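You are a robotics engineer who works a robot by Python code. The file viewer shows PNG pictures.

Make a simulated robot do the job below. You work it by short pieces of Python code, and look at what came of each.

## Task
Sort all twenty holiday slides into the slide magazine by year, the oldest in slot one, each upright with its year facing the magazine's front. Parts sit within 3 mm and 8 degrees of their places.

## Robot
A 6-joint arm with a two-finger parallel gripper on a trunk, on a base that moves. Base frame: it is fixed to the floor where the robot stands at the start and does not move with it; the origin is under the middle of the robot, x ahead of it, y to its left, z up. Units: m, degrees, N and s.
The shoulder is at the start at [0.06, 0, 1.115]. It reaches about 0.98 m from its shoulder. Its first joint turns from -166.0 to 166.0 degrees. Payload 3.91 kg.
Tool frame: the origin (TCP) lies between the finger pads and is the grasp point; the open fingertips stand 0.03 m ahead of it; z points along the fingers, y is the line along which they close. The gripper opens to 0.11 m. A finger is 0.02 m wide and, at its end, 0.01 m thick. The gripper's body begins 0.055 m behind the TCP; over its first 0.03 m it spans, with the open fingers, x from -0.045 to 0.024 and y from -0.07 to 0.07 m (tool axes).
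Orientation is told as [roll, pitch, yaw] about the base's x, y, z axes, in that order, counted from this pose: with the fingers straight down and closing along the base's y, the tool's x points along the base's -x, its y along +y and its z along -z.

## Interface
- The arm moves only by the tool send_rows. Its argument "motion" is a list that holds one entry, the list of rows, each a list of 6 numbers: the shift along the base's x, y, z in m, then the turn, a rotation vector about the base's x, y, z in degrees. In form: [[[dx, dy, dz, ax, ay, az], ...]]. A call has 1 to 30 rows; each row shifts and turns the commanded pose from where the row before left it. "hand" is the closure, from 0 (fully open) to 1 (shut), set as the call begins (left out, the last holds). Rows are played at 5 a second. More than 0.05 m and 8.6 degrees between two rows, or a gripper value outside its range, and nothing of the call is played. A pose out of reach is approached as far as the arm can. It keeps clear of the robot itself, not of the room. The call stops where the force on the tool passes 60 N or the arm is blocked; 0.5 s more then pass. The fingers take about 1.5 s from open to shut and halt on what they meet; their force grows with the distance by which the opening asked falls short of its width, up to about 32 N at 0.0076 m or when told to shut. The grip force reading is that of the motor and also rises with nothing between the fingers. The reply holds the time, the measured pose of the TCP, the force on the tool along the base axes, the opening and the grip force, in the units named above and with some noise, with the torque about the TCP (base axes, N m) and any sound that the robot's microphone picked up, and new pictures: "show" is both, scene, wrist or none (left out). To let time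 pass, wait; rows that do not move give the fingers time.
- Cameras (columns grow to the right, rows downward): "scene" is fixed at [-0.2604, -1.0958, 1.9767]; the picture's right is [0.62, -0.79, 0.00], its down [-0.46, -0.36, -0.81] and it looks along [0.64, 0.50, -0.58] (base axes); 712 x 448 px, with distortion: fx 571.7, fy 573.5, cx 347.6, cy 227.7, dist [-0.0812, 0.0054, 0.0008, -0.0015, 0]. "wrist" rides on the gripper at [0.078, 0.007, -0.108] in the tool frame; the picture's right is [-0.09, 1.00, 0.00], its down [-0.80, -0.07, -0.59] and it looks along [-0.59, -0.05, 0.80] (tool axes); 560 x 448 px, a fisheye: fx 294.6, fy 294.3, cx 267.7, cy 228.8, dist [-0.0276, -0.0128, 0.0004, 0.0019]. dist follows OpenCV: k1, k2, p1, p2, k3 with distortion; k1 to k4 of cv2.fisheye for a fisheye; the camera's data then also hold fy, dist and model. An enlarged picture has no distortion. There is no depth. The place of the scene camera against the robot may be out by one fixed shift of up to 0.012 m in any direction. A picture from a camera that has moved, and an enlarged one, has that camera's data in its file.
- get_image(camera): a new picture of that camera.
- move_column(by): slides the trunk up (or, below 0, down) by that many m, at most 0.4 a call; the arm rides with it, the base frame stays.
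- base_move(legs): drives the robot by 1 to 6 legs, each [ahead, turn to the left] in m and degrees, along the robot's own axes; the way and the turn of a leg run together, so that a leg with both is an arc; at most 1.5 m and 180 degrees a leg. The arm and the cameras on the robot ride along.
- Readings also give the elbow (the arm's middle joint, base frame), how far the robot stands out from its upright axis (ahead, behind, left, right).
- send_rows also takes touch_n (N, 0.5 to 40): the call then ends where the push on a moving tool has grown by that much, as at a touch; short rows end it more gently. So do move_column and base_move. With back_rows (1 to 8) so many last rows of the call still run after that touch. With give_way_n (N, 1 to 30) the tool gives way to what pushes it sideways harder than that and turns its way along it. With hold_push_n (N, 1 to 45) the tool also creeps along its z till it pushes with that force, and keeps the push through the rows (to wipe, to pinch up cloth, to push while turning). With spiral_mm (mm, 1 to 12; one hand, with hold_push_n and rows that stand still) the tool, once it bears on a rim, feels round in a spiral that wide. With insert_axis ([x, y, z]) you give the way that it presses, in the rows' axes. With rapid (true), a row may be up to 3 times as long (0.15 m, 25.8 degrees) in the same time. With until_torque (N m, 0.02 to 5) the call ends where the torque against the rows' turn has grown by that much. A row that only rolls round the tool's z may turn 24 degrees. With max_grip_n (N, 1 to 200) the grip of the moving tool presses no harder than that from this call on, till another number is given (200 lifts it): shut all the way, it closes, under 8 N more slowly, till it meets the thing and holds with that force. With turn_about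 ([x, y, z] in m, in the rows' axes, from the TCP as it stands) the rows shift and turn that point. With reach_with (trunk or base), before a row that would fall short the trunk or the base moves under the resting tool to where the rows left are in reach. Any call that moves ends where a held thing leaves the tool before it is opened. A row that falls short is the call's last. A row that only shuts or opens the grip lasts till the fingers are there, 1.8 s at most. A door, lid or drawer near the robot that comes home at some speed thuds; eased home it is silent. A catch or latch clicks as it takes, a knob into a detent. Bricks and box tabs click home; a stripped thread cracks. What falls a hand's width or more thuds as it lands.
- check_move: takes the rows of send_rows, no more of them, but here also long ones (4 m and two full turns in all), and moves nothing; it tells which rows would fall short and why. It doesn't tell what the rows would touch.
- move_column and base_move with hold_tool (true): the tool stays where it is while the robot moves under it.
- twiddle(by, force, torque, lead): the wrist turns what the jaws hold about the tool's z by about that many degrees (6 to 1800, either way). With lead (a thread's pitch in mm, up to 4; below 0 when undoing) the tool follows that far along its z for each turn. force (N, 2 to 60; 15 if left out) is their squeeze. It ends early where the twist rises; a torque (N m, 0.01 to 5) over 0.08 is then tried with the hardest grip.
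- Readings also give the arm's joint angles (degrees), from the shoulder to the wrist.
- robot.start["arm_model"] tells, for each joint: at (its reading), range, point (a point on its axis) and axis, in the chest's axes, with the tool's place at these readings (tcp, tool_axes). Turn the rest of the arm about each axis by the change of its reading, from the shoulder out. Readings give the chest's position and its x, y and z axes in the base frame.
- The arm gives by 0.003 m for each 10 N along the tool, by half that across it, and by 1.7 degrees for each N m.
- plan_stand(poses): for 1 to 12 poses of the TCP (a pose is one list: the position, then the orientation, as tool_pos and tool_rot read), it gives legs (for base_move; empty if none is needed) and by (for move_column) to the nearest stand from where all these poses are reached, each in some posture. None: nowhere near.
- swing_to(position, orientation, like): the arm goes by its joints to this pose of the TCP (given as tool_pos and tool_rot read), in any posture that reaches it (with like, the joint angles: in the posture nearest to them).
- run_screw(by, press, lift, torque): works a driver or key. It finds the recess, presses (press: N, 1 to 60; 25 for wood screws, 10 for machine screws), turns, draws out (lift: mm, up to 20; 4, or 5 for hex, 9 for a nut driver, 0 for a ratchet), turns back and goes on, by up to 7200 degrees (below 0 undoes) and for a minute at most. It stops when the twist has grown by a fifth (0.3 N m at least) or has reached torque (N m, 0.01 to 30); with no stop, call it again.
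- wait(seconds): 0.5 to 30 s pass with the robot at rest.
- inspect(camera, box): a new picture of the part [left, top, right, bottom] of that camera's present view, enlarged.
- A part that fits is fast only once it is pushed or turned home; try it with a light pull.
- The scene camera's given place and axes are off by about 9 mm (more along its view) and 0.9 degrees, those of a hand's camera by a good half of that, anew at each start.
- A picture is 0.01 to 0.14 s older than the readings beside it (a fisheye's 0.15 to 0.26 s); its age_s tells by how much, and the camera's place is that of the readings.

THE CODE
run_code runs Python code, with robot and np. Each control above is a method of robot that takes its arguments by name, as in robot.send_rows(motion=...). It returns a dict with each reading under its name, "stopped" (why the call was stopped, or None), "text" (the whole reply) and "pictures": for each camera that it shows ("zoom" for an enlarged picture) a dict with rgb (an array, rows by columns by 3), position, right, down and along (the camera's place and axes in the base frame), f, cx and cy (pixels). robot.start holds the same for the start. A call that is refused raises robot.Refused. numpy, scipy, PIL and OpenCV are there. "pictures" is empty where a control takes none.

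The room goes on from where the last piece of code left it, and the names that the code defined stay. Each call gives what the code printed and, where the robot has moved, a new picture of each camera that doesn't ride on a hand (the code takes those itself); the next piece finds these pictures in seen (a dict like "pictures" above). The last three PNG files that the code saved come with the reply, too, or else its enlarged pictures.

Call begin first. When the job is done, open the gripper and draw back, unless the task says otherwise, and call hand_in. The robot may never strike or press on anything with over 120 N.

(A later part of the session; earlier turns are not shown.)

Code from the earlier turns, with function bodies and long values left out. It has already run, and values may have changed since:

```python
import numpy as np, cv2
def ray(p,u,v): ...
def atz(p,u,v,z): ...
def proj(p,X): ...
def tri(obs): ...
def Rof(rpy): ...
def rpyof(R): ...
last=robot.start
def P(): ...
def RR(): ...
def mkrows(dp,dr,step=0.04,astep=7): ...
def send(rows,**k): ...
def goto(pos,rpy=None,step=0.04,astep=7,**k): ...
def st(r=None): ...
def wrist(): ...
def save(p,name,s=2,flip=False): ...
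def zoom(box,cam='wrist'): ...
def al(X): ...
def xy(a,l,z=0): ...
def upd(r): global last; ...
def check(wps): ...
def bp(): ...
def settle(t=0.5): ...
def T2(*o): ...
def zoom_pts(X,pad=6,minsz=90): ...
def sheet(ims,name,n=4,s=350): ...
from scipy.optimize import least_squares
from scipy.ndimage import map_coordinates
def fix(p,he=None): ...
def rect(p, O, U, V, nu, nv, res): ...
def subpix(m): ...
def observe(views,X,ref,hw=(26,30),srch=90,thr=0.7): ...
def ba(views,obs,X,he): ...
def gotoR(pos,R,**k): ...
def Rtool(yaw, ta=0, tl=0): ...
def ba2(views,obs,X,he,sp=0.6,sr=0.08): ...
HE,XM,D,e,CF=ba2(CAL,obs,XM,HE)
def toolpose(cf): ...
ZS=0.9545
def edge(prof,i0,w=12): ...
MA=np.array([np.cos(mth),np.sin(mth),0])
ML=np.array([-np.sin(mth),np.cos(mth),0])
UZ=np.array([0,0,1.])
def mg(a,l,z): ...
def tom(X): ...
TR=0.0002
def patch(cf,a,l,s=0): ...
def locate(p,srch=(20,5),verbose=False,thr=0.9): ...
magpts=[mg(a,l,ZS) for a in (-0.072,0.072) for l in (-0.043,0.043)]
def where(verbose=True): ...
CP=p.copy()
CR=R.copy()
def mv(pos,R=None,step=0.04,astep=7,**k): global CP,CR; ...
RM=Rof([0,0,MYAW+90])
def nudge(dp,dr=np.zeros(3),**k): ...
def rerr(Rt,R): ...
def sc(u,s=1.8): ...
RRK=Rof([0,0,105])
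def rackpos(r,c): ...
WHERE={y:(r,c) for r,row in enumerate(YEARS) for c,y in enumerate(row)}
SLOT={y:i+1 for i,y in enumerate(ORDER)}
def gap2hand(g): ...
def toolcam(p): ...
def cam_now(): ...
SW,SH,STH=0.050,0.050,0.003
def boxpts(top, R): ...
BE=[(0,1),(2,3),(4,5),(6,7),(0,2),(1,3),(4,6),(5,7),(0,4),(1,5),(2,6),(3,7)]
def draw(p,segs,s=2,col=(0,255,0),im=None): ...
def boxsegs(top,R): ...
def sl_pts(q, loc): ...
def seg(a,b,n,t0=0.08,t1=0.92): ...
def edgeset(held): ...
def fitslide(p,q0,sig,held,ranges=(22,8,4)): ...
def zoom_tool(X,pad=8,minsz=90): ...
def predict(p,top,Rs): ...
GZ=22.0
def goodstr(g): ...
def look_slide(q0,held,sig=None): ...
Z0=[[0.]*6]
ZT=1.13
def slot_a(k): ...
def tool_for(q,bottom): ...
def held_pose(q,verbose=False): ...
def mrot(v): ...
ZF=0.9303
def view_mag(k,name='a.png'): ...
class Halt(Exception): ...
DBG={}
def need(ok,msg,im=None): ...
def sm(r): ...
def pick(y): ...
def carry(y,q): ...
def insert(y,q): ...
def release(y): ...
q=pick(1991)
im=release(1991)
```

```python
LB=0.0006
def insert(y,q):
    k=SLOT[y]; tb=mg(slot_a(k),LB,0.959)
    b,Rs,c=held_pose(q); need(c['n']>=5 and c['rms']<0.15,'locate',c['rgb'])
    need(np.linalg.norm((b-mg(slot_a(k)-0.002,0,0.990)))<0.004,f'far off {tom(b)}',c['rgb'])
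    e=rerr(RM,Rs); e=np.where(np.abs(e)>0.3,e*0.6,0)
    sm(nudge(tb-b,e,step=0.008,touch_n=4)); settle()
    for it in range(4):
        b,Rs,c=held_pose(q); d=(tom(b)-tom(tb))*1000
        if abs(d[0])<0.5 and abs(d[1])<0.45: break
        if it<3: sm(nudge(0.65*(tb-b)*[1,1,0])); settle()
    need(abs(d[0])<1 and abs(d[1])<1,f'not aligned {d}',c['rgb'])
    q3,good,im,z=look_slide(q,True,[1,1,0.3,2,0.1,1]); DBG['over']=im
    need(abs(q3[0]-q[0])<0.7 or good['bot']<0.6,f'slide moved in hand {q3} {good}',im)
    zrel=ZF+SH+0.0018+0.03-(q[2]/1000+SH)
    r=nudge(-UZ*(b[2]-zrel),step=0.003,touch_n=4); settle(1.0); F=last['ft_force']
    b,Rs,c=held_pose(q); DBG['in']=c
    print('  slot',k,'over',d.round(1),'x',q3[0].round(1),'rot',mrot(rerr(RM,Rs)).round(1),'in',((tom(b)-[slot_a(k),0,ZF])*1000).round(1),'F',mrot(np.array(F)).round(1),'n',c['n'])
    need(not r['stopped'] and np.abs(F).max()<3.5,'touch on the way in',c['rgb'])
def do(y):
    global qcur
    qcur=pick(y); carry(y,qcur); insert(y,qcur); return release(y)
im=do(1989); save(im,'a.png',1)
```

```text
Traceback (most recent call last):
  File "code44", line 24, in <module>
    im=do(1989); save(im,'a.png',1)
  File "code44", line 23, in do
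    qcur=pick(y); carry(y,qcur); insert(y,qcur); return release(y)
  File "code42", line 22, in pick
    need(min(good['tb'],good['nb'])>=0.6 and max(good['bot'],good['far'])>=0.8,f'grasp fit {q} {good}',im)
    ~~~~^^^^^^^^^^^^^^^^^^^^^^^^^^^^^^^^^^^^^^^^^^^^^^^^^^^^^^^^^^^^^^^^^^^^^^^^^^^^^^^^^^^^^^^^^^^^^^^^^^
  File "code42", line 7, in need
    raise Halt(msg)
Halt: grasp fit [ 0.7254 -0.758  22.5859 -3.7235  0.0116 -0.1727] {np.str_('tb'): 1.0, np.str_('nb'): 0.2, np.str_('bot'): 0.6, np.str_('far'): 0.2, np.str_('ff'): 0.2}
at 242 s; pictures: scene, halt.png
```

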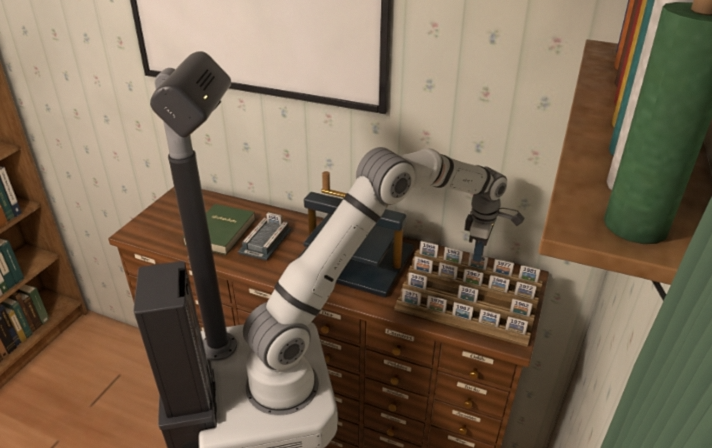

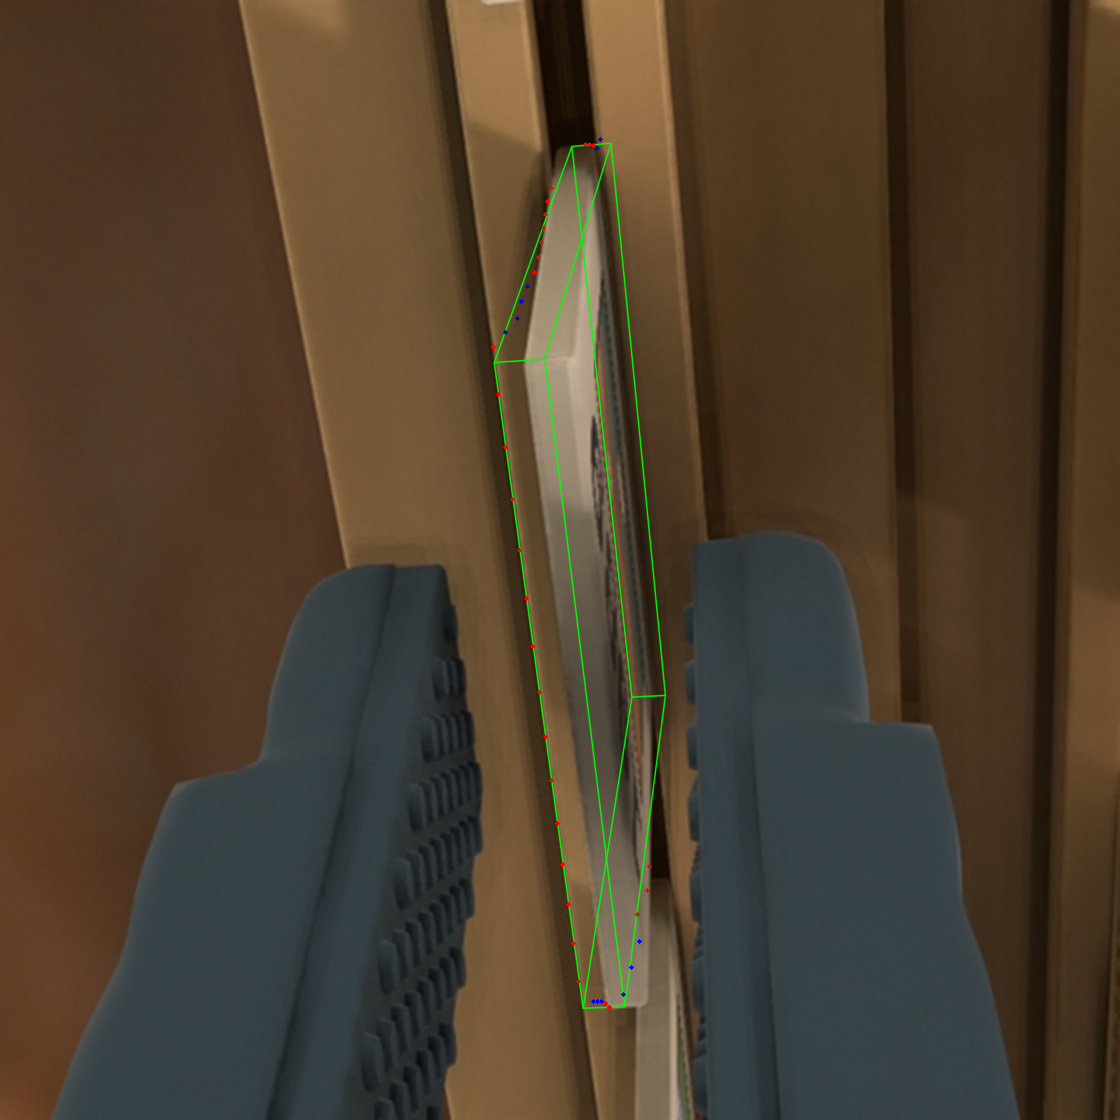

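```python
_fit=fitslide
def fitslide(p,q0,sig,held,ranges=(22,8,4),wood=True):
    if wood:
        x=p['rgb'].astype(np.float32); b=np.clip((x[...,2]-0.5*x[...,0])*2.2,0,255)
        p2=dict(p,rgb=np.dstack([p['rgb'][...,0],p['rgb'][...,1],b.astype(np.uint8)]))
    else: p2=p
    best=None
    for dy in ((0,) if held else (0,-1.2,1.2)):
        q,good,im=_fit(p2,np.array(q0,float)+[0,dy,0,0,0,0],sig,held,ranges)
        s=sum(good.values())
        if best is None or s>best[0]+0.05: best=(s,q,good)
        if min(good.values())>=0.8: break
    s,q,good=best
    B=sl_pts(q,boxpts(np.zeros(3),np.eye(3)))
    return q,good,draw(toolcam(p),[(B[i],B[j]) for i,j in BE],s=2)
def look_slide(q0,held,sig=None,wood=True):
    z=zoom_tool(sl_pts(q0,boxpts(np.zeros(3),np.eye(3))),pad=14)
    q,good,im=fitslide(z,q0,sig or [2,2,1,2,0.1,1],held,wood=wood)
    return q,good,im,z
q,good,im,z=look_slide(np.r_[0,0,GZ,0,0.05,0],False); print(q,goodstr(good)); save(im,'a.png',1)
x=z['rgb'].astype(np.float32); save(np.clip((x[...,2]-0.5*x[...,0])*4,0,255).astype(np.uint8),'b.png',1)
```

```text
[-0.2975  0.8608 24.2244  0.1672 -1.2146 -0.2333] tb:1.0 nb:1.0 bot:1.0 far:1.0 ff:1.0
at 242 s; pictures: a.png, b.png
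```

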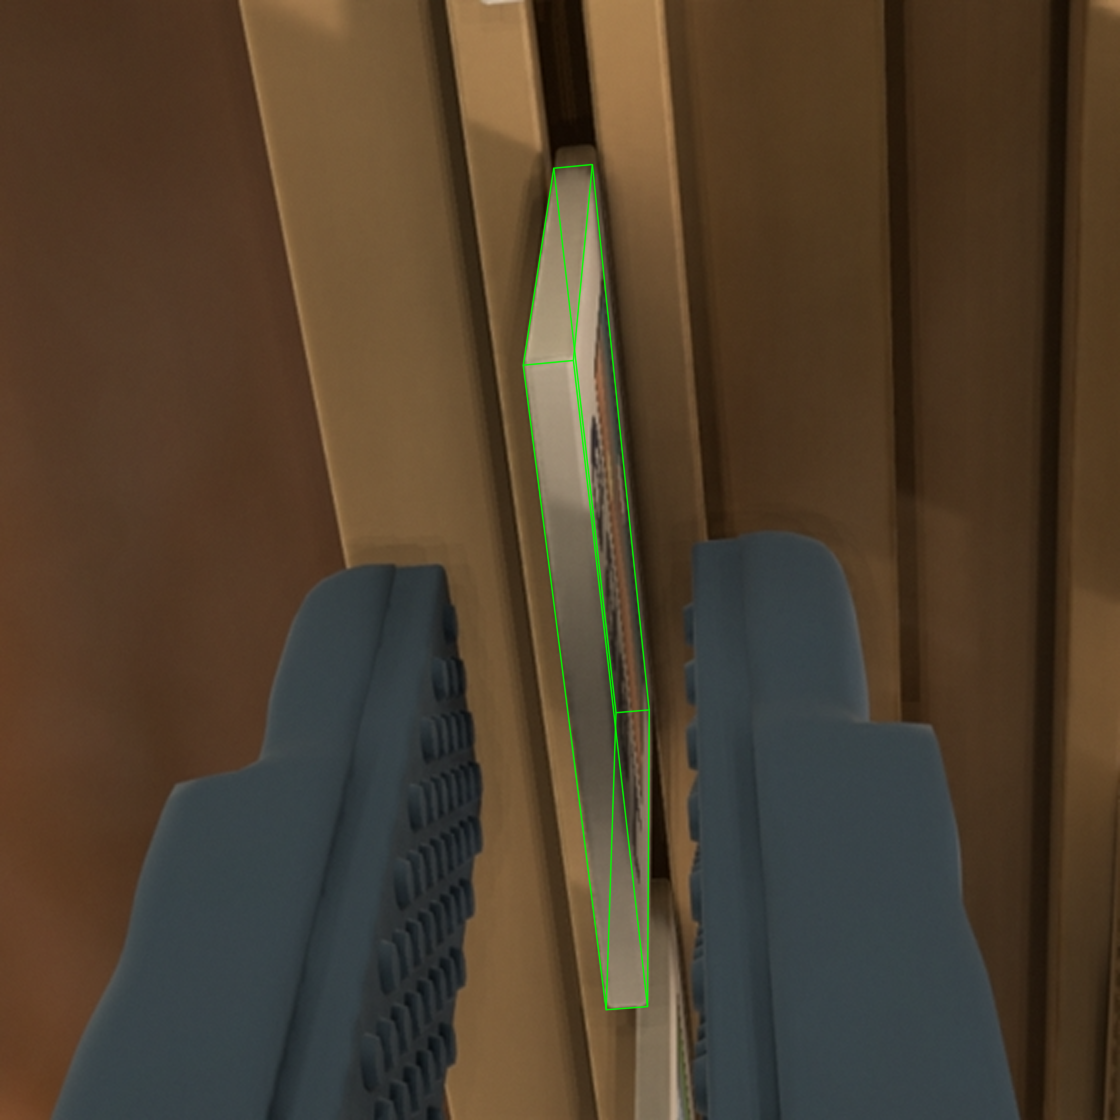

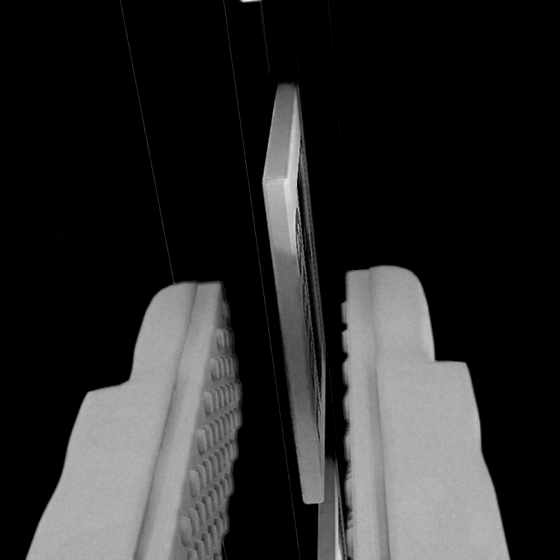

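```python
def fitslide(p,q0,sig,held,wood=True):
    c=toolcam(p); x=p['rgb'].astype(np.float32)
    gb=np.log(cv2.GaussianBlur(x[...,2],(0,0),0.7)+25); gc=np.log(cv2.GaussianBlur(np.clip((x[...,2]-0.5*x[...,0])*2.2,0,255),(0,0),0.7)+25)
    E=edgeset(held); loc=np.array([e[0] for e in E]); q=np.array(q0,float); q0=q.copy(); sig=np.array(sig,float)
    dirs=np.array([e[1]/np.linalg.norm(e[1]) for e in E]); outs=np.array([e[2] for e in E]); wt=np.array([e[3] for e in E],float)
    names=np.array([e[4] for e in E]); k=p['f']/1200; isb=names=='bot'
    for stage,rg in enumerate((22,10,6,3.5) if not held else (10,6,3.5)):
        uv=proj(c,sl_pts(q,loc)); t=proj(c,sl_pts(q,loc+dirs*1e-4))-uv; o=proj(c,sl_pts(q,loc+outs*1e-4))-uv
        n=np.stack([t[:,1],-t[:,0]],1); n/=np.linalg.norm(n,axis=1)[:,None]; n*=np.sign((n*o).sum(1))[:,None]
        ss=np.arange(-rg*k,rg*k+.01,0.25); pts=uv[:,None]+ss[None,:,None]*n[:,None]
        pr=map_coordinates(gb,[pts[...,1],pts[...,0]],order=1,mode='nearest')
        if wood and rg>=10: pr=np.where(isb[:,None],pr,map_coordinates(gc,[pts[...,1],pts[...,0]],order=1,mode='nearest'))
        gr=-np.gradient(pr,0.25,axis=1)
        j=(gr*np.exp(-0.5*(ss/(rg*k*0.9))**2)).argmax(1); mag=gr[np.arange(len(j)),j]
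        off=np.array([(lambda a,b:(ss[a:b]*np.maximum(gr[i,a:b],0)**2).sum()/max(1e-9,(np.maximum(gr[i,a:b],0)**2).sum()))(max(0,jj-5),jj+6) for i,jj in enumerate(j)])
        tg=uv+off[:,None]*n; ok=mag>0.03; fs=2.0 if rg<10 else 6.0
        def f(q):
            e=(((proj(c,sl_pts(q,loc))-tg)*n).sum(1)*wt*ok)/0.5
            return np.r_[np.sign(e)*fs*np.sqrt(np.log1p((e/fs)**2)),(q-q0)/sig]
        q=least_squares(f,q).x
    res=((proj(c,sl_pts(q,loc))-tg)*n).sum(1)
    good={str(nm):round(float((ok&(np.abs(res)<1.2))[names==nm].mean()),1) for nm in dict.fromkeys(names)}
    B=sl_pts(q,boxpts(np.zeros(3),np.eye(3))); im=draw(c,[(B[i],B[j]) for i,j in BE],s=2)
    for u,o_ in zip(tg,ok): cv2.circle(im,(int(u[0]*2+.5),int(u[1]*2+.5)),2,(255,0,0) if o_ else (0,0,255),-1)
    return q,good,im
q,good,im,z=look_slide(np.r_[0,0,GZ,0,0.05,0],False); print(q,goodstr(good)); save(im,'a.png',1)
def grip(y,q):
    q,good,im,z=look_slide(q,False)
    for it in range(2):
        need(min(good['tb'],good['nb'])>=0.6 and max(good['bot'],good['far'])>=0.8,f'grasp fit {q} {good}',im)
        if abs(q[1])<0.65 and abs(q[0])<1.5 and abs(q[2]-GZ)<0.9: break
        d=0.6*(q[:3]-[0,0,GZ]); sm(nudge(CR@(d/1000))); settle()
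        q,good,im,z=look_slide(np.r_[q[:3]-d,q[3:]],False)
    DBG['grasp']=im; qg=q.copy()
    need(abs(q[1])<1.2 and abs(q[2]-GZ)<1.5,f'not centred {q}',im)
    send(Z0,hand=1.0,max_grip_n=10); settle(); F=last['ft_force']
    need(0.0012<last['finger_gap']<0.004,f'gap {last["finger_gap"]}')
    sm(nudge(UZ*0.015,step=0.005)); sm(nudge(UZ*0.045,step=0.02)); settle()
    q,good,im,z=look_slide(np.r_[q[0]+0.3,0,q[2],0,q[4],0],True,[1,1,0.3,2,0.1,1]); DBG['held']=im
    print(y,'grasp',qg.round(1),'F',F,'held',q.round(1),goodstr(good),'gap',last['finger_gap'])
    need(min(good.values())>=0.6 and abs(q[0]-qg[0])<1.6 and abs(q[4]-qg[4])<0.6 and abs(q[1])<0.6 and abs(q[3])<1.5,'held fit',im)
    return q
def pick(y):
    s=rackpos(*WHERE[y]); sa=al(s); cur=al(CP)
    sm(mv(xy(cur[0],cur[1],ZT),hand=gap2hand(0.016)))
    if cur[1]>-0.65:
        sm(mv(xy(0.55,cur[1],ZT))); sm(mv(xy(0.55,sa[1],ZT),RRK))
    sm(mv(xy(sa[0],sa[1],ZT),RRK)); sm(mv(s+UZ*0.045,step=0.025)); settle()
    z=zoom_pts(list(boxpts(s,RRK)),pad=16)
    q0=predict(z,s,RRK); q,good,im=fitslide(z,q0,[2,2,1,2,0.1,1],False); DBG['hover']=im
    need(min(good['tb'],good['nb'])>=0.7 and max(good['bot'],good['far'])>=0.8 and np.abs(q-q0)[:3].max()<3.5,f'hover fit {q0} {q} {good}',im)
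    sm(nudge(CR@((q[:3]-[0,0,GZ])/1000),step=0.01)); settle()
    return grip(y,np.r_[0,0,GZ,q[3:]])
_ls=look_slide
qcur=grip(1989,q); save(DBG['held'],'b.png',1)
```

```text
[ 0.8047  1.1076 22.1742 -0.125   0.0652 -0.0784] tb:0.7 nb:1.0 bot:1.0 far:1.0 ff:1.0
1989 grasp [ 0.3  0.4 21.8 -0.1  0.1 -0.1] F [-0.5, 0.2, 0.2] held [ 0.1 -0.  21.7 -0.3  0.1 -0.2] tb:1.0 nb:1.0 bot:1.0 fb:1.0 gap 0.0025
at 247 s; pictures: scene, a.png, b.png
```

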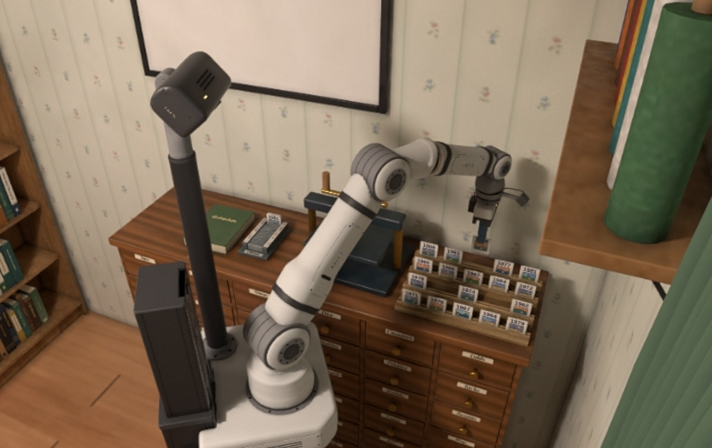

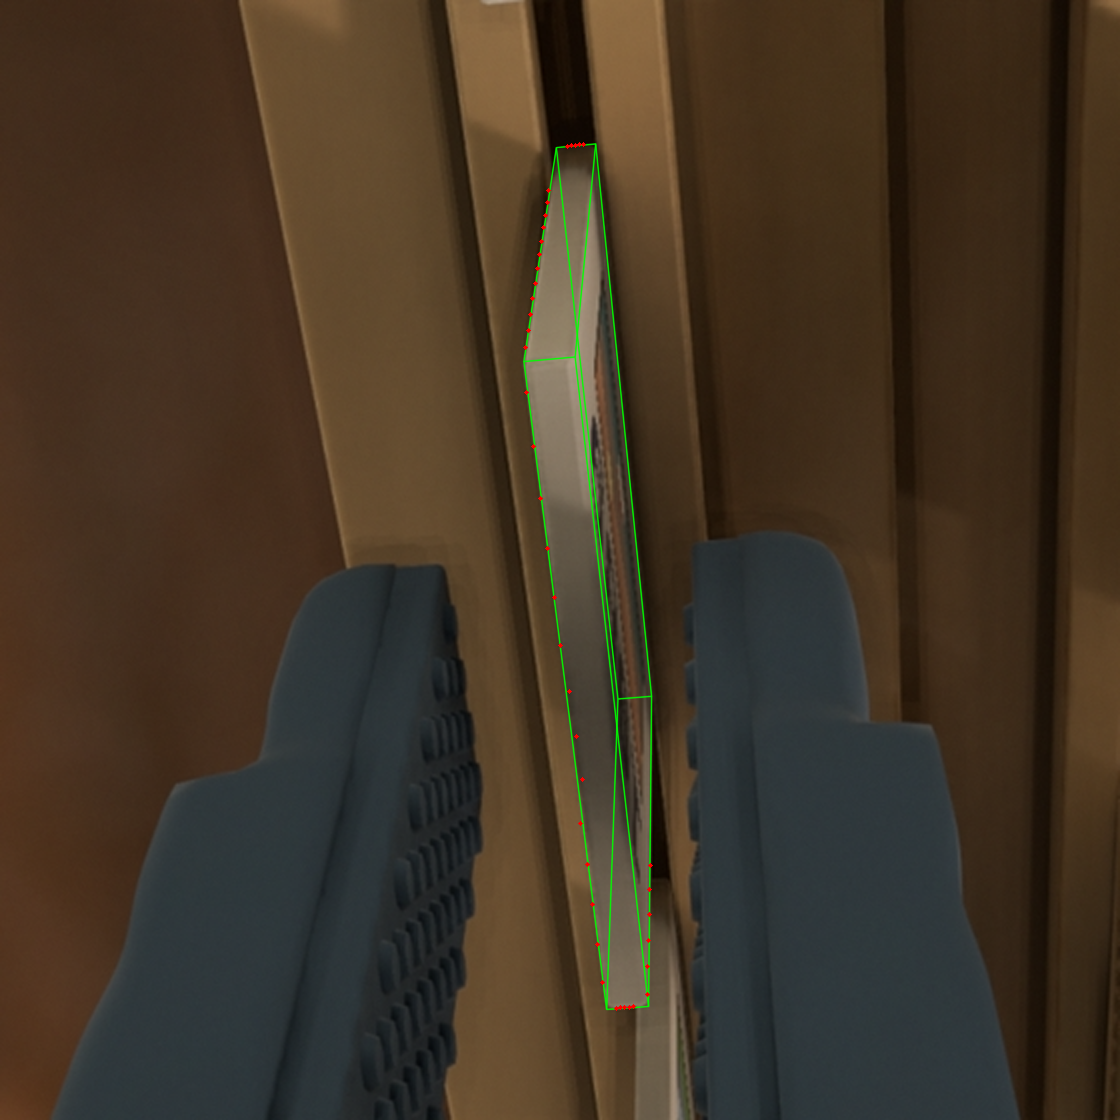

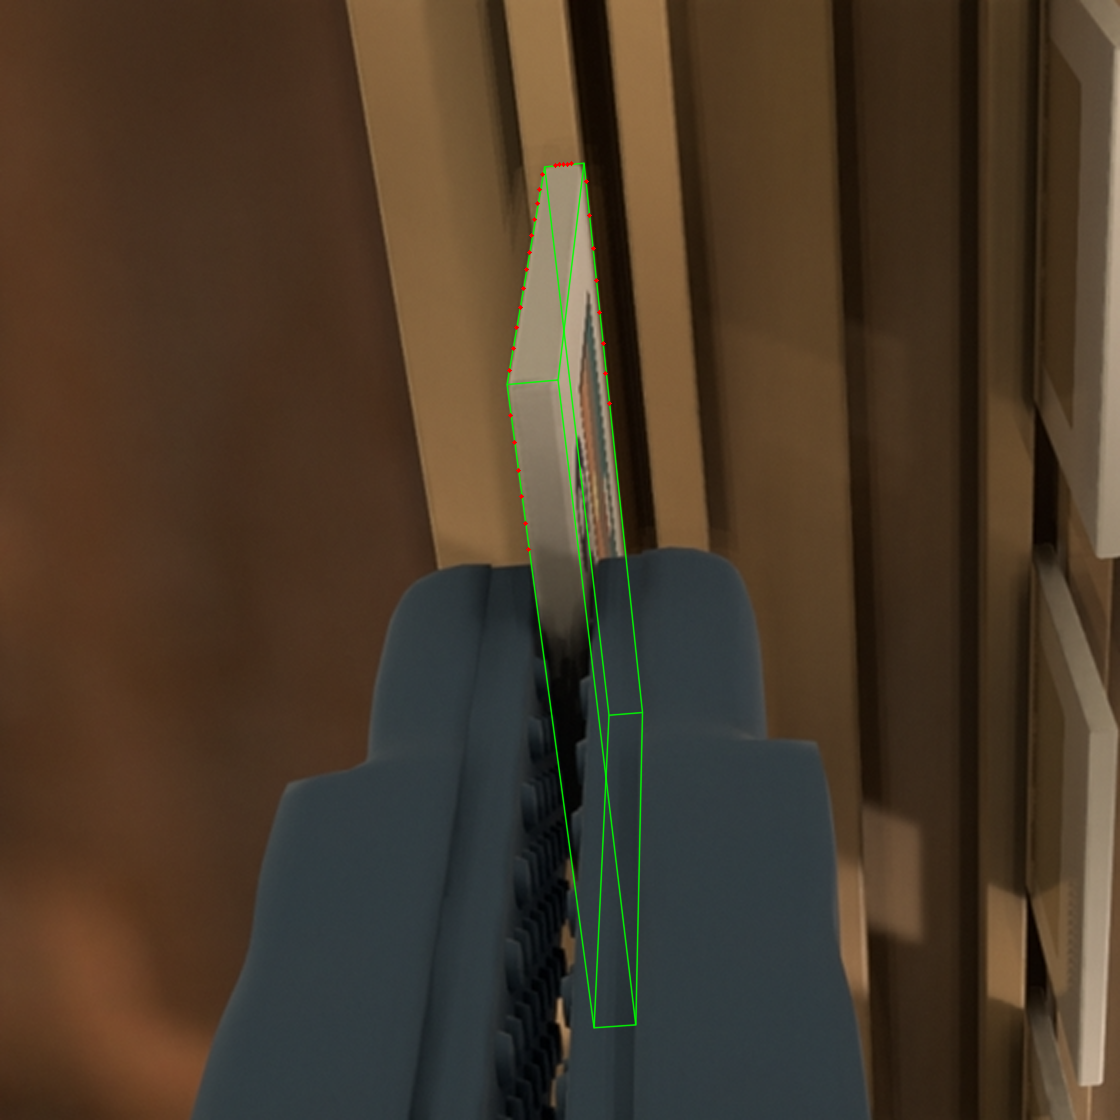

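```python
def look_slide(q0,held,sig=None):
    z=zoom_tool(sl_pts(q0,boxpts(np.zeros(3),np.eye(3))),pad=14)
    q,good,im=fitslide(z,q0,sig or [2,2,1,2,0.1,1],held,wood=al(CP)[1]<-0.5)
    return q,good,im,z
carry(1989,qcur); insert(1989,qcur); im=release(1989); save(im,'a.png',1)
```

```text
slot 18 over [-0.2  0.3 -0.2] x 0.2 rot [-0.   0.2  0.1] in [-0.5  0.8 10.4] F [ 0.6 -0.2  0.1] n 12
n 13 rms 0.041 [-0.03 -0.04  0.03] [ 0.07  0.83 -0.17]
at 267 s; pictures: scene, a.png
```

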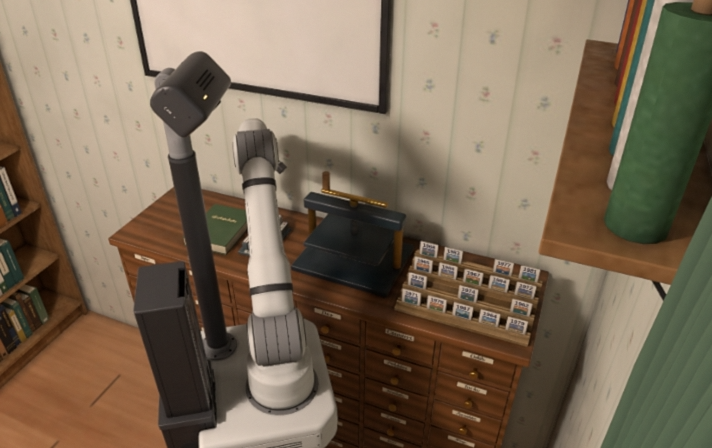

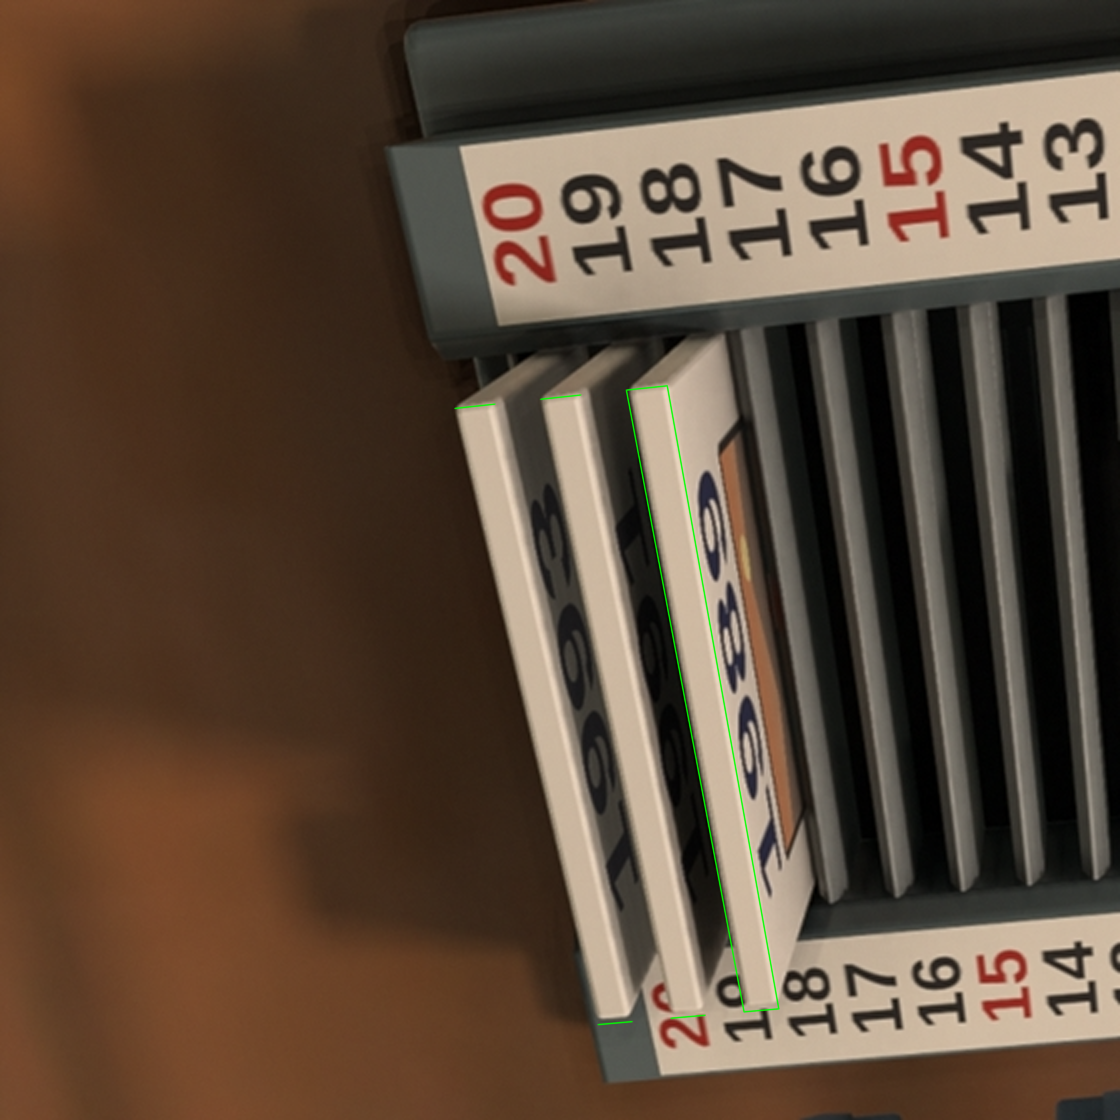

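```python
def batch(ys):
    ims=[]
    try:
        for y in ys: ims.append(do(y))
    finally:
        if ims: sheet(ims,'a.png',len(ims),640)
batch([1987,1986,1984])
```

```text
1987 grasp [ 0.  -0.6 21.9 -0.   0.3  0. ] F [0.2, 0.1, 1.2] held [ 0.1 -0.  21.9 -0.1  0.3  0.1] tb:1.0 nb:0.9 bot:0.6 fb:1.0 gap 0.0022
  slot 17 over [-0.3  0.4  0.9] x 0.2 rot [ 0.   0.  -0.1] in [ 0.4  1.2 10.6] F [-0.3  0.3 -0.1] n 11
n 12 rms 0.036 [0.02 0.   0.  ] [ 0.08 -0.2  -0.95]
1986 grasp [ 0.3  0.2 21.9 -0.2  0.2 -0.4] F [-1.0, 0.4, 0.1] held [-0.1 -0.1 21.8 -0.2  0.2 -0.1] tb:1.0 nb:1.0 bot:1.0 fb:1.0 gap 0.0026
  slot 16 over [ 0.1 -0.1  1.1] x -0.1 rot [-0.1 -0.   0.3] in [-0.3  1.4 10.7] F [-0.2  0.7 -0.4] n 10
n 12 rms 0.045 [ 0.01 -0.01 -0.02] [-0.21 -1.07  0.39]
1984 grasp [-0.1  0.4 21.7 -0.   0.2 -0.5] F [-0.5, 0.5, 0.6] held [ 0.4 -0.1 21.7 -0.3  0.2 -0.1] tb:1.0 nb:1.0 bot:1.0 fb:1.0 gap 0.0024
Traceback (most recent call last):
  File "code48", line 5, in batch
    for y in ys: ims.append(do(y))
                            ~~^^^
  File "code44", line 23, in do
    qcur=pick(y); carry(y,qcur); insert(y,qcur); return release(y)
                                 ~~~~~~^^^^^^^^
  File "code44", line 6, in insert
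    need(np.linalg.norm((b-mg(slot_a(k)-0.002,0,0.990)))<0.004,f'far off {tom(b)}',c['rgb'])
    ~~~~^^^^^^^^^^^^^^^^^^^^^^^^^^^^^^^^^^^^^^^^^^^^^^^^^^^^^^^^^^^^^^^^^^^^^^^^^^^^^^^^^^^^
  File "code42", line 7, in need
    raise Halt(msg)
Halt: far off [ 0.0328 -0.0006  0.9902]
at 358 s; pictures: scene, halt.png, a.png
```

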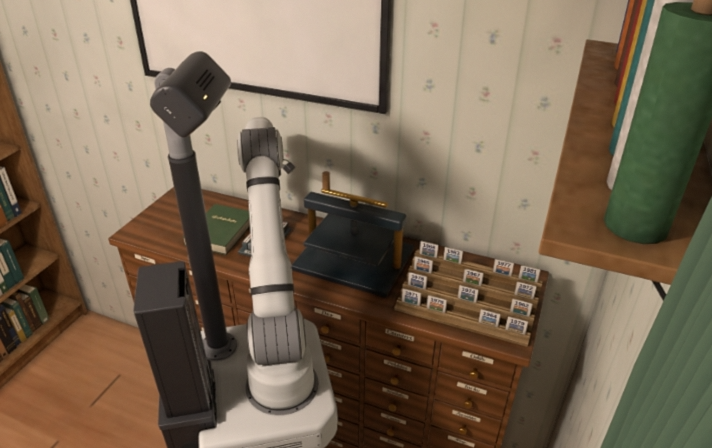

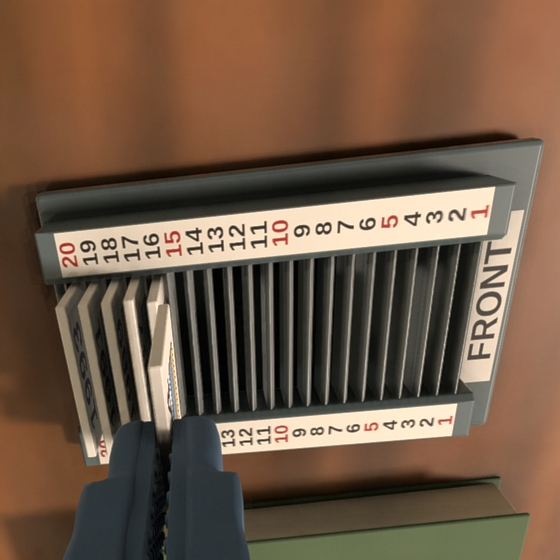

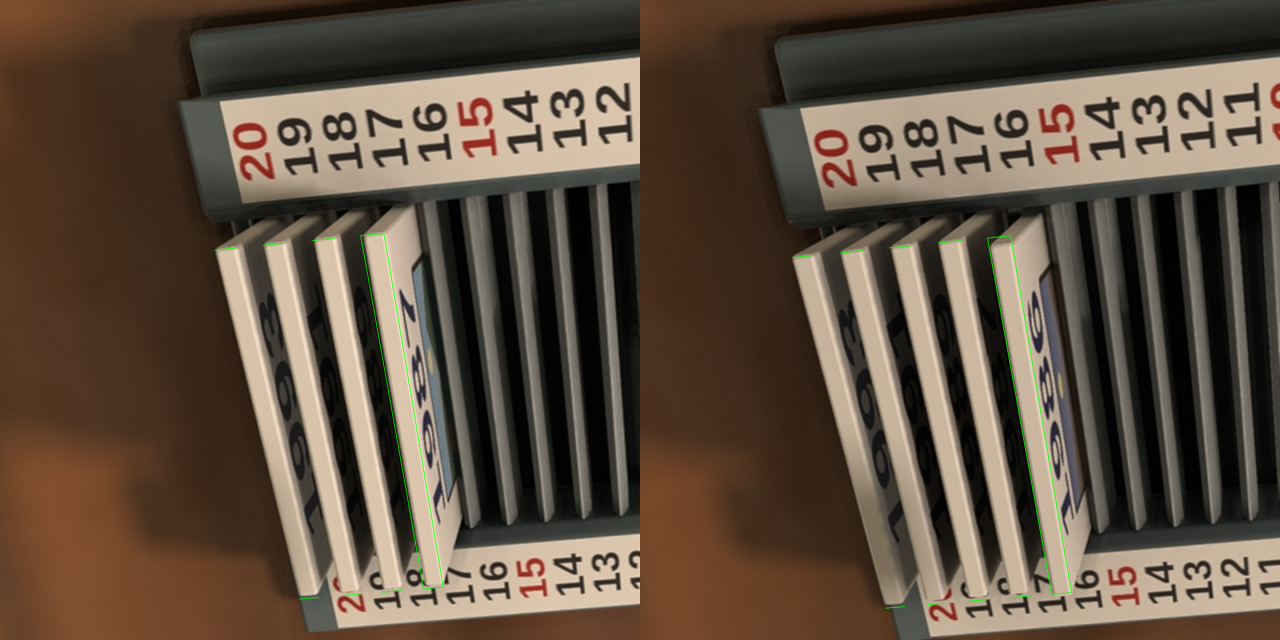

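```python
LB=0.0004
def sync(c):
    global CP,CR
    CP,CR=toolpose(c)
_insert=insert
def insert(y,q):
    k=SLOT[y]; hv=mg(slot_a(k)-0.002,0,0.990)
    b,Rs,c=held_pose(q); need(c['n']>=5 and c['rms']<0.15,'locate',c['rgb'])
    need(np.linalg.norm(b-hv)<0.008,f'far off {tom(b)}',c['rgb'])
    print('  hover off',(mrot(b-hv)*1000).round(1)); sync(c)
    if np.linalg.norm(b-hv)>0.002: sm(nudge(hv-b)); settle()
    _insert(y,q)
def release(y):
    k=SLOT[y]
    send(Z0,hand=gap2hand(0.010)); settle()
    sm(nudge(UZ*0.012,step=0.004)); sm(mv(mg(slot_a(k)-0.025,0.025,1.06),RM,step=0.025)); settle()
    c,z,im=view_mag(k,None); sync(c); DBG[y]=im; return im
insert(1984,qcur); save(release(1984),'b.png',0.7)
batch([1983,1981])
```

```text
hover off [ 4.4 -0.6  0.2]
  slot 15 over [-0.2  0.2 -0.1] x 0.4 rot [-0.   0.2  0.3] in [ 0.2  0.4 10.9] F [-0.5 -0.  -0.6] n 10
n 11 rms 0.024 [-0.    0.02 -0.02] [ 0.48  0.09 -0.21]
1983 grasp [ 0.1 -0.4 21.2  0.1  0.2  0. ] F [0.1, -0.1, 1.0] held [-0.3 -0.  21.1  0.1  0.2 -0. ] tb:1.0 nb:0.9 bot:1.0 fb:1.0 gap 0.0024
  hover off [ 0.3  0.6 -0.2]
  slot 14 over [ 0.4 -0.  -0.1] x -0.3 rot [-0.1 -0.2 -0.2] in [ 0.4  0.3 11.2] F [-0.5  0.8  0.6] n 8
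n 9 rms 0.026 [ 0.01 -0.    0.02] [ 0.32 -0.82 -0.43]
1981 grasp [-0.4  0.3 21.7 -0.1 -0.2  0.1] F [0.1, 0.2, 0.1] held [-0.6 -0.  21.7 -0.1 -0.2 -0.2] tb:1.0 nb:1.0 bot:1.0 fb:1.0 gap 0.0024
  hover off [-0.6  1.3  0.4]
  slot 13 over [ 0.4 -0.1 -0.4] x -0.6 rot [0.1 0.2 0.2] in [ 0.2  0.7 10.4] F [0.2 0.2 0.4] n 8
n 9 rms 0.018 [ 0.01  0.02 -0.03] [ 0.15 -0.59  0.04]
at 437 s; pictures: scene, b.png, a.png
```

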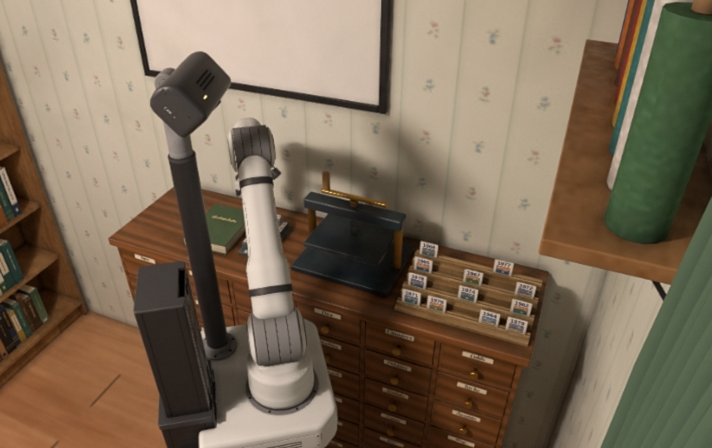

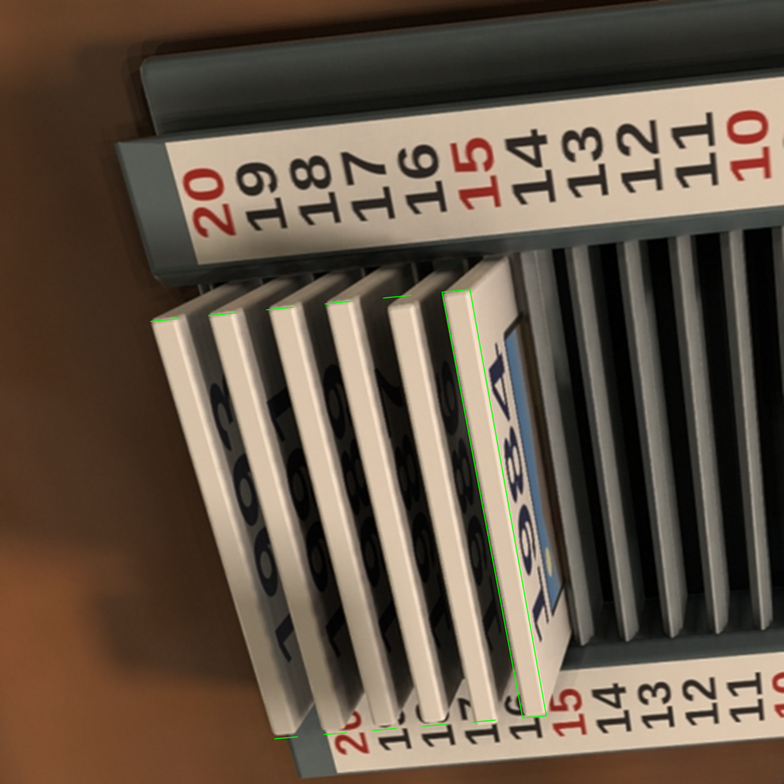

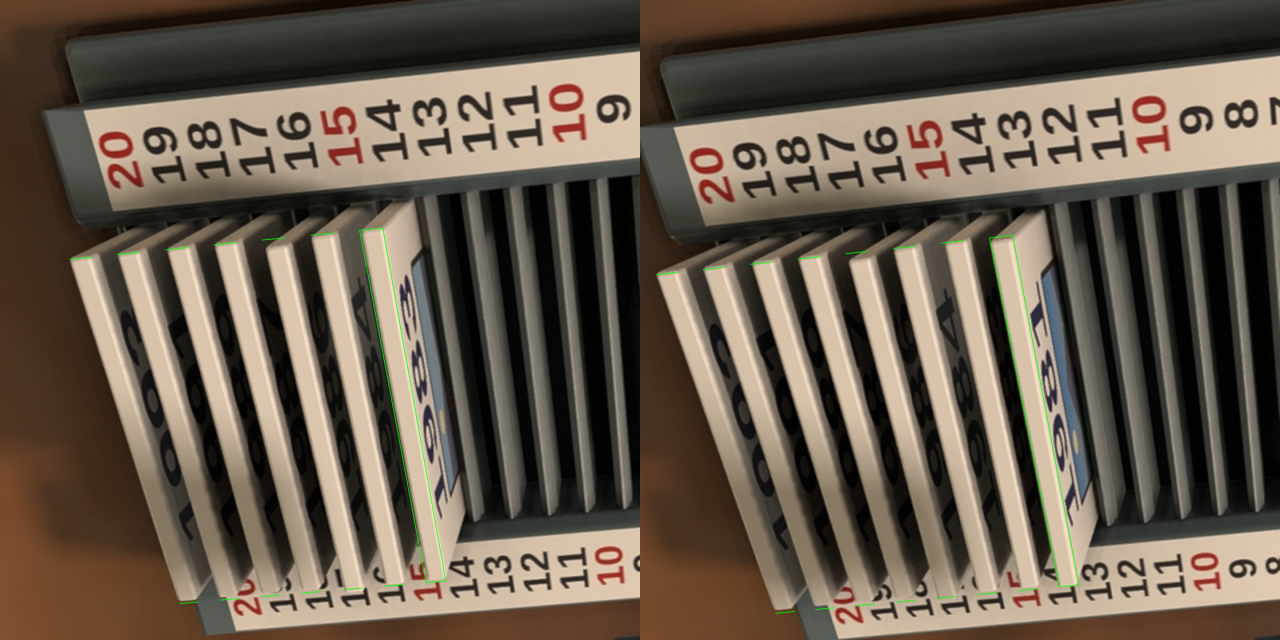

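```python
batch([1979,1978,1977])
```

```text
1979 grasp [-0.2 -0.2 22.4  0.1 -0.   0.4] F [0.4, -0.7, 0.6] held [-0.7 -0.1 22.4 -0.  -0.  -0.1] tb:1.0 nb:0.9 bot:0.8 fb:1.0 gap 0.0026
  hover off [-0.5  0.9  0.2]
  slot 12 over [ 0.5  0.2 -0.1] x -0.6 rot [ 0.2  0.1 -0.1] in [-0.1  0.8 10.2] F [ 0.1  0.6 -0.4] n 8
n 9 rms 0.038 [ 0.   -0.04  0.09] [ 0.28 -0.16 -0.93]
1978 grasp [-0.3 -0.  21.3  0.   0.3 -0.2] F [0.7, -0.5, 1.6] held [-0.8  0.  21.3 -0.2  0.2 -0.2] tb:1.0 nb:1.0 bot:1.0 fb:1.0 gap 0.0024
  hover off [-0.1 -0.6  0.2]
  slot 11 over [ 0.1 -0.3 -0.5] x -0.8 rot [ 0.  -0.1 -0.2] in [ 0.3  0.7 10.9] F [-0.7 -0.4 -0.5] n 6
n 8 rms 0.032 [-0.01  0.   -0.01] [ 0.07  1.03 -0.18]
1977 grasp [ 0.1  0.2 21.8  0.  -0.3 -0.2] F [0.2, 0.2, 0.1] held [ 0.1 -0.1 21.7 -0.3 -0.3 -0. ] tb:1.0 nb:1.0 bot:1.0 fb:1.0 gap 0.0024
  hover off [-1.7  0.1 -0.8]
  slot 10 over [-0.  -0.3  0.5] x 0.2 rot [-0.  -0.1 -0.1] in [-0.1  0.5 10.6] F [ 0.1 -0.2 -0.1] n 6
n 7 rms 0.02 [0.   0.01 0.01] [ 0.44 -0.5   1.15]
at 537 s; pictures: scene, a.png
```

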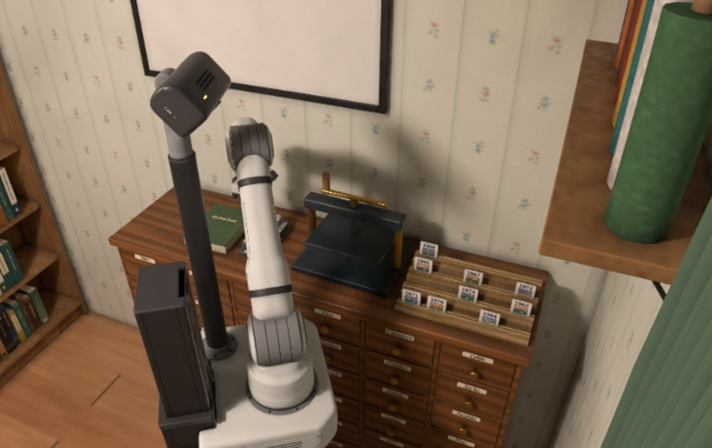

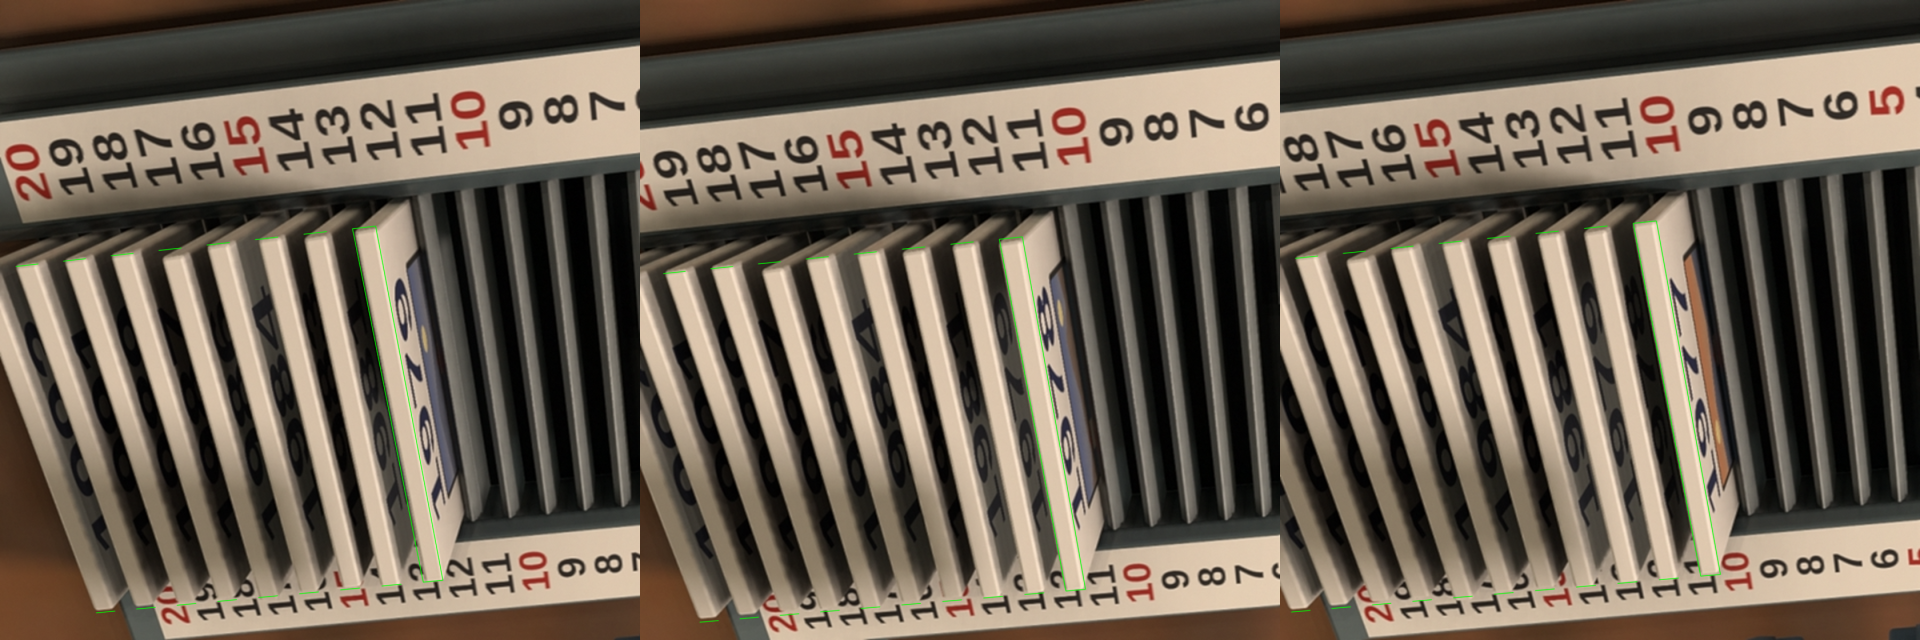

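```python
SF=[(a,l) for l in (0.0344,-0.0344) for a in np.linspace(-0.0609,0.0609,10)]
HW=(30,40)
_patch=lambda cf,a,l,s: rect(cf,mg(a+(HW[1]+s)*TR,l+(HW[0]+s)*TR,ZS),-ML,-MA,2*(HW[0]+s)+1,2*(HW[1]+s)+1,TR)
def patch(cf,a,l,s=0):
    g=np.log(_patch(cf,a,l,s+15).astype(np.float32)+30); g=g-cv2.GaussianBlur(g,(0,0),7)
    return g[15:-15,15:-15]
TM=[np.mean([patch(CF[v],a,l) for v in (1,7,13,11)],0).astype(np.float32) for a,l in SF]
c=locate(zoom_pts(magpts,pad=3),verbose=True); print((toolpose(c)[0]-CP)*1000)
c=locate(dict(DBG['in'],**{k:v for k,v in fix(DBG['in'],-HE).items() if k!='rgb'}),verbose=True); print((c['position']-DBG['in']['position'])*1000)
```

```text
n 15 rms 0.021 [-0.    0.    0.01] [ 0.47 -0.5   1.14]
[-0.0156 -0.002   0.0128]
n 13 rms 0.023 [ 0.02 -0.01 -0.  ] [ 0.01  0.08 -0.03]
[-0.0256  0.0437  0.0488]
at 537 s; pictures: 744_zoom.png
```

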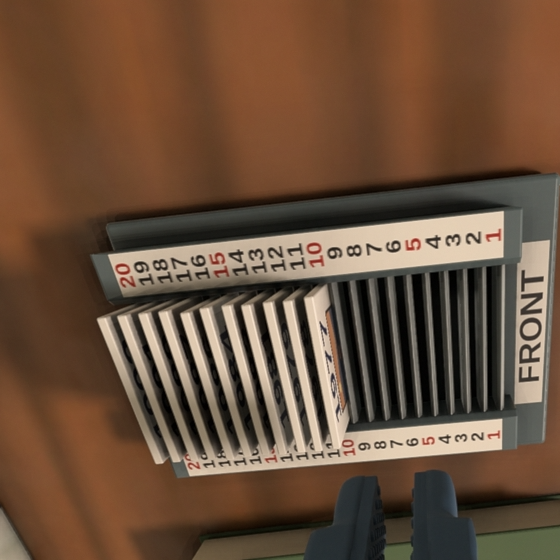

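```python
def batch(ys):
    ims=[]
    try:
        for y in ys: ims.append(do(y))
    finally:
        if ims: sheet(ims,'a.png',min(2,len(ims)),640)
batch([1975,1974,1972,1971])
```

```text
1975 grasp [ 0.6 -0.2 21.9  0.1  0.1 -0.1] F [-0.7, 0.7, 0.2] held [ 0.3 -0.1 21.9 -0.2  0.1  0. ] tb:1.0 nb:1.0 bot:1.0 fb:1.0 gap 0.0027
  hover off [ 0.6  2.2 -0.2]
  slot 9 over [ 0.3 -0.2  0.4] x 0.3 rot [ 0.1 -0.  -0.1] in [ 0.2  0.4 10.2] F [ 0.3 -0.4  0.1] n 12
n 14 rms 0.018 [0.   0.01 0.01] [ 0.35 -0.63  0.3 ]
1974 grasp [ 0.7 -0.2 22.5  0.1  0.3 -0.7] F [-0.2, 0.4, 0.8] held [ 0.2 -0.1 22.5  0.   0.4 -0. ] tb:1.0 nb:1.0 bot:1.0 fb:1.0 gap 0.0024
  hover off [1.2 0.  0.1]
  slot 8 over [-0.2 -0.  -0. ] x 0.3 rot [0.1 0.  0.1] in [-0.1  0.4  9.5] F [-0.   0.3  0.7] n 12
n 14 rms 0.019 [-0.   -0.05  0.06] [-0.25 -0.08  0.03]
1972 grasp [-0.6  0.3 22.4  0.1  0.2 -0.7] F [0.4, 0.0, 1.8] held [-0.6 -0.  22.3 -0.1  0.3 -0.1] tb:1.0 nb:0.9 bot:1.0 fb:1.0 gap 0.0027
  hover off [-1.1  1.  -0.3]
  slot 7 over [ 0.3 -0.3  0.4] x -0.6 rot [ 0.1 -0.  -0. ] in [ 0.2  0.4 10.2] F [ 0.   0.1 -0.1] n 11
n 13 rms 0.03 [-0.    0.03  0.01] [ 0.4  -0.64 -0.1 ]
1971 grasp [-0.3 -0.2 21.6 -0.2  0.4 -0.4] F [0.3, 0.2, 0.0] held [-0.5 -0.1 21.6 -0.2  0.5 -0.2] tb:0.8 nb:1.0 bot:1.0 fb:1.0 gap 0.0024
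  hover off [-0.6 -0.   0.8]
  slot 6 over [-0.3 -0.1 -0.9] x -0.5 rot [ 0.1  0.2 -0. ] in [-0.3  0.3 10.8] F [-0.8 -0.6 -0.3] n 11
n 13 rms 0.026 [ 0.01 -0.07  0.07] [-0.91 -0.65  0.48]
at 670 s; pictures: scene, a.png
```

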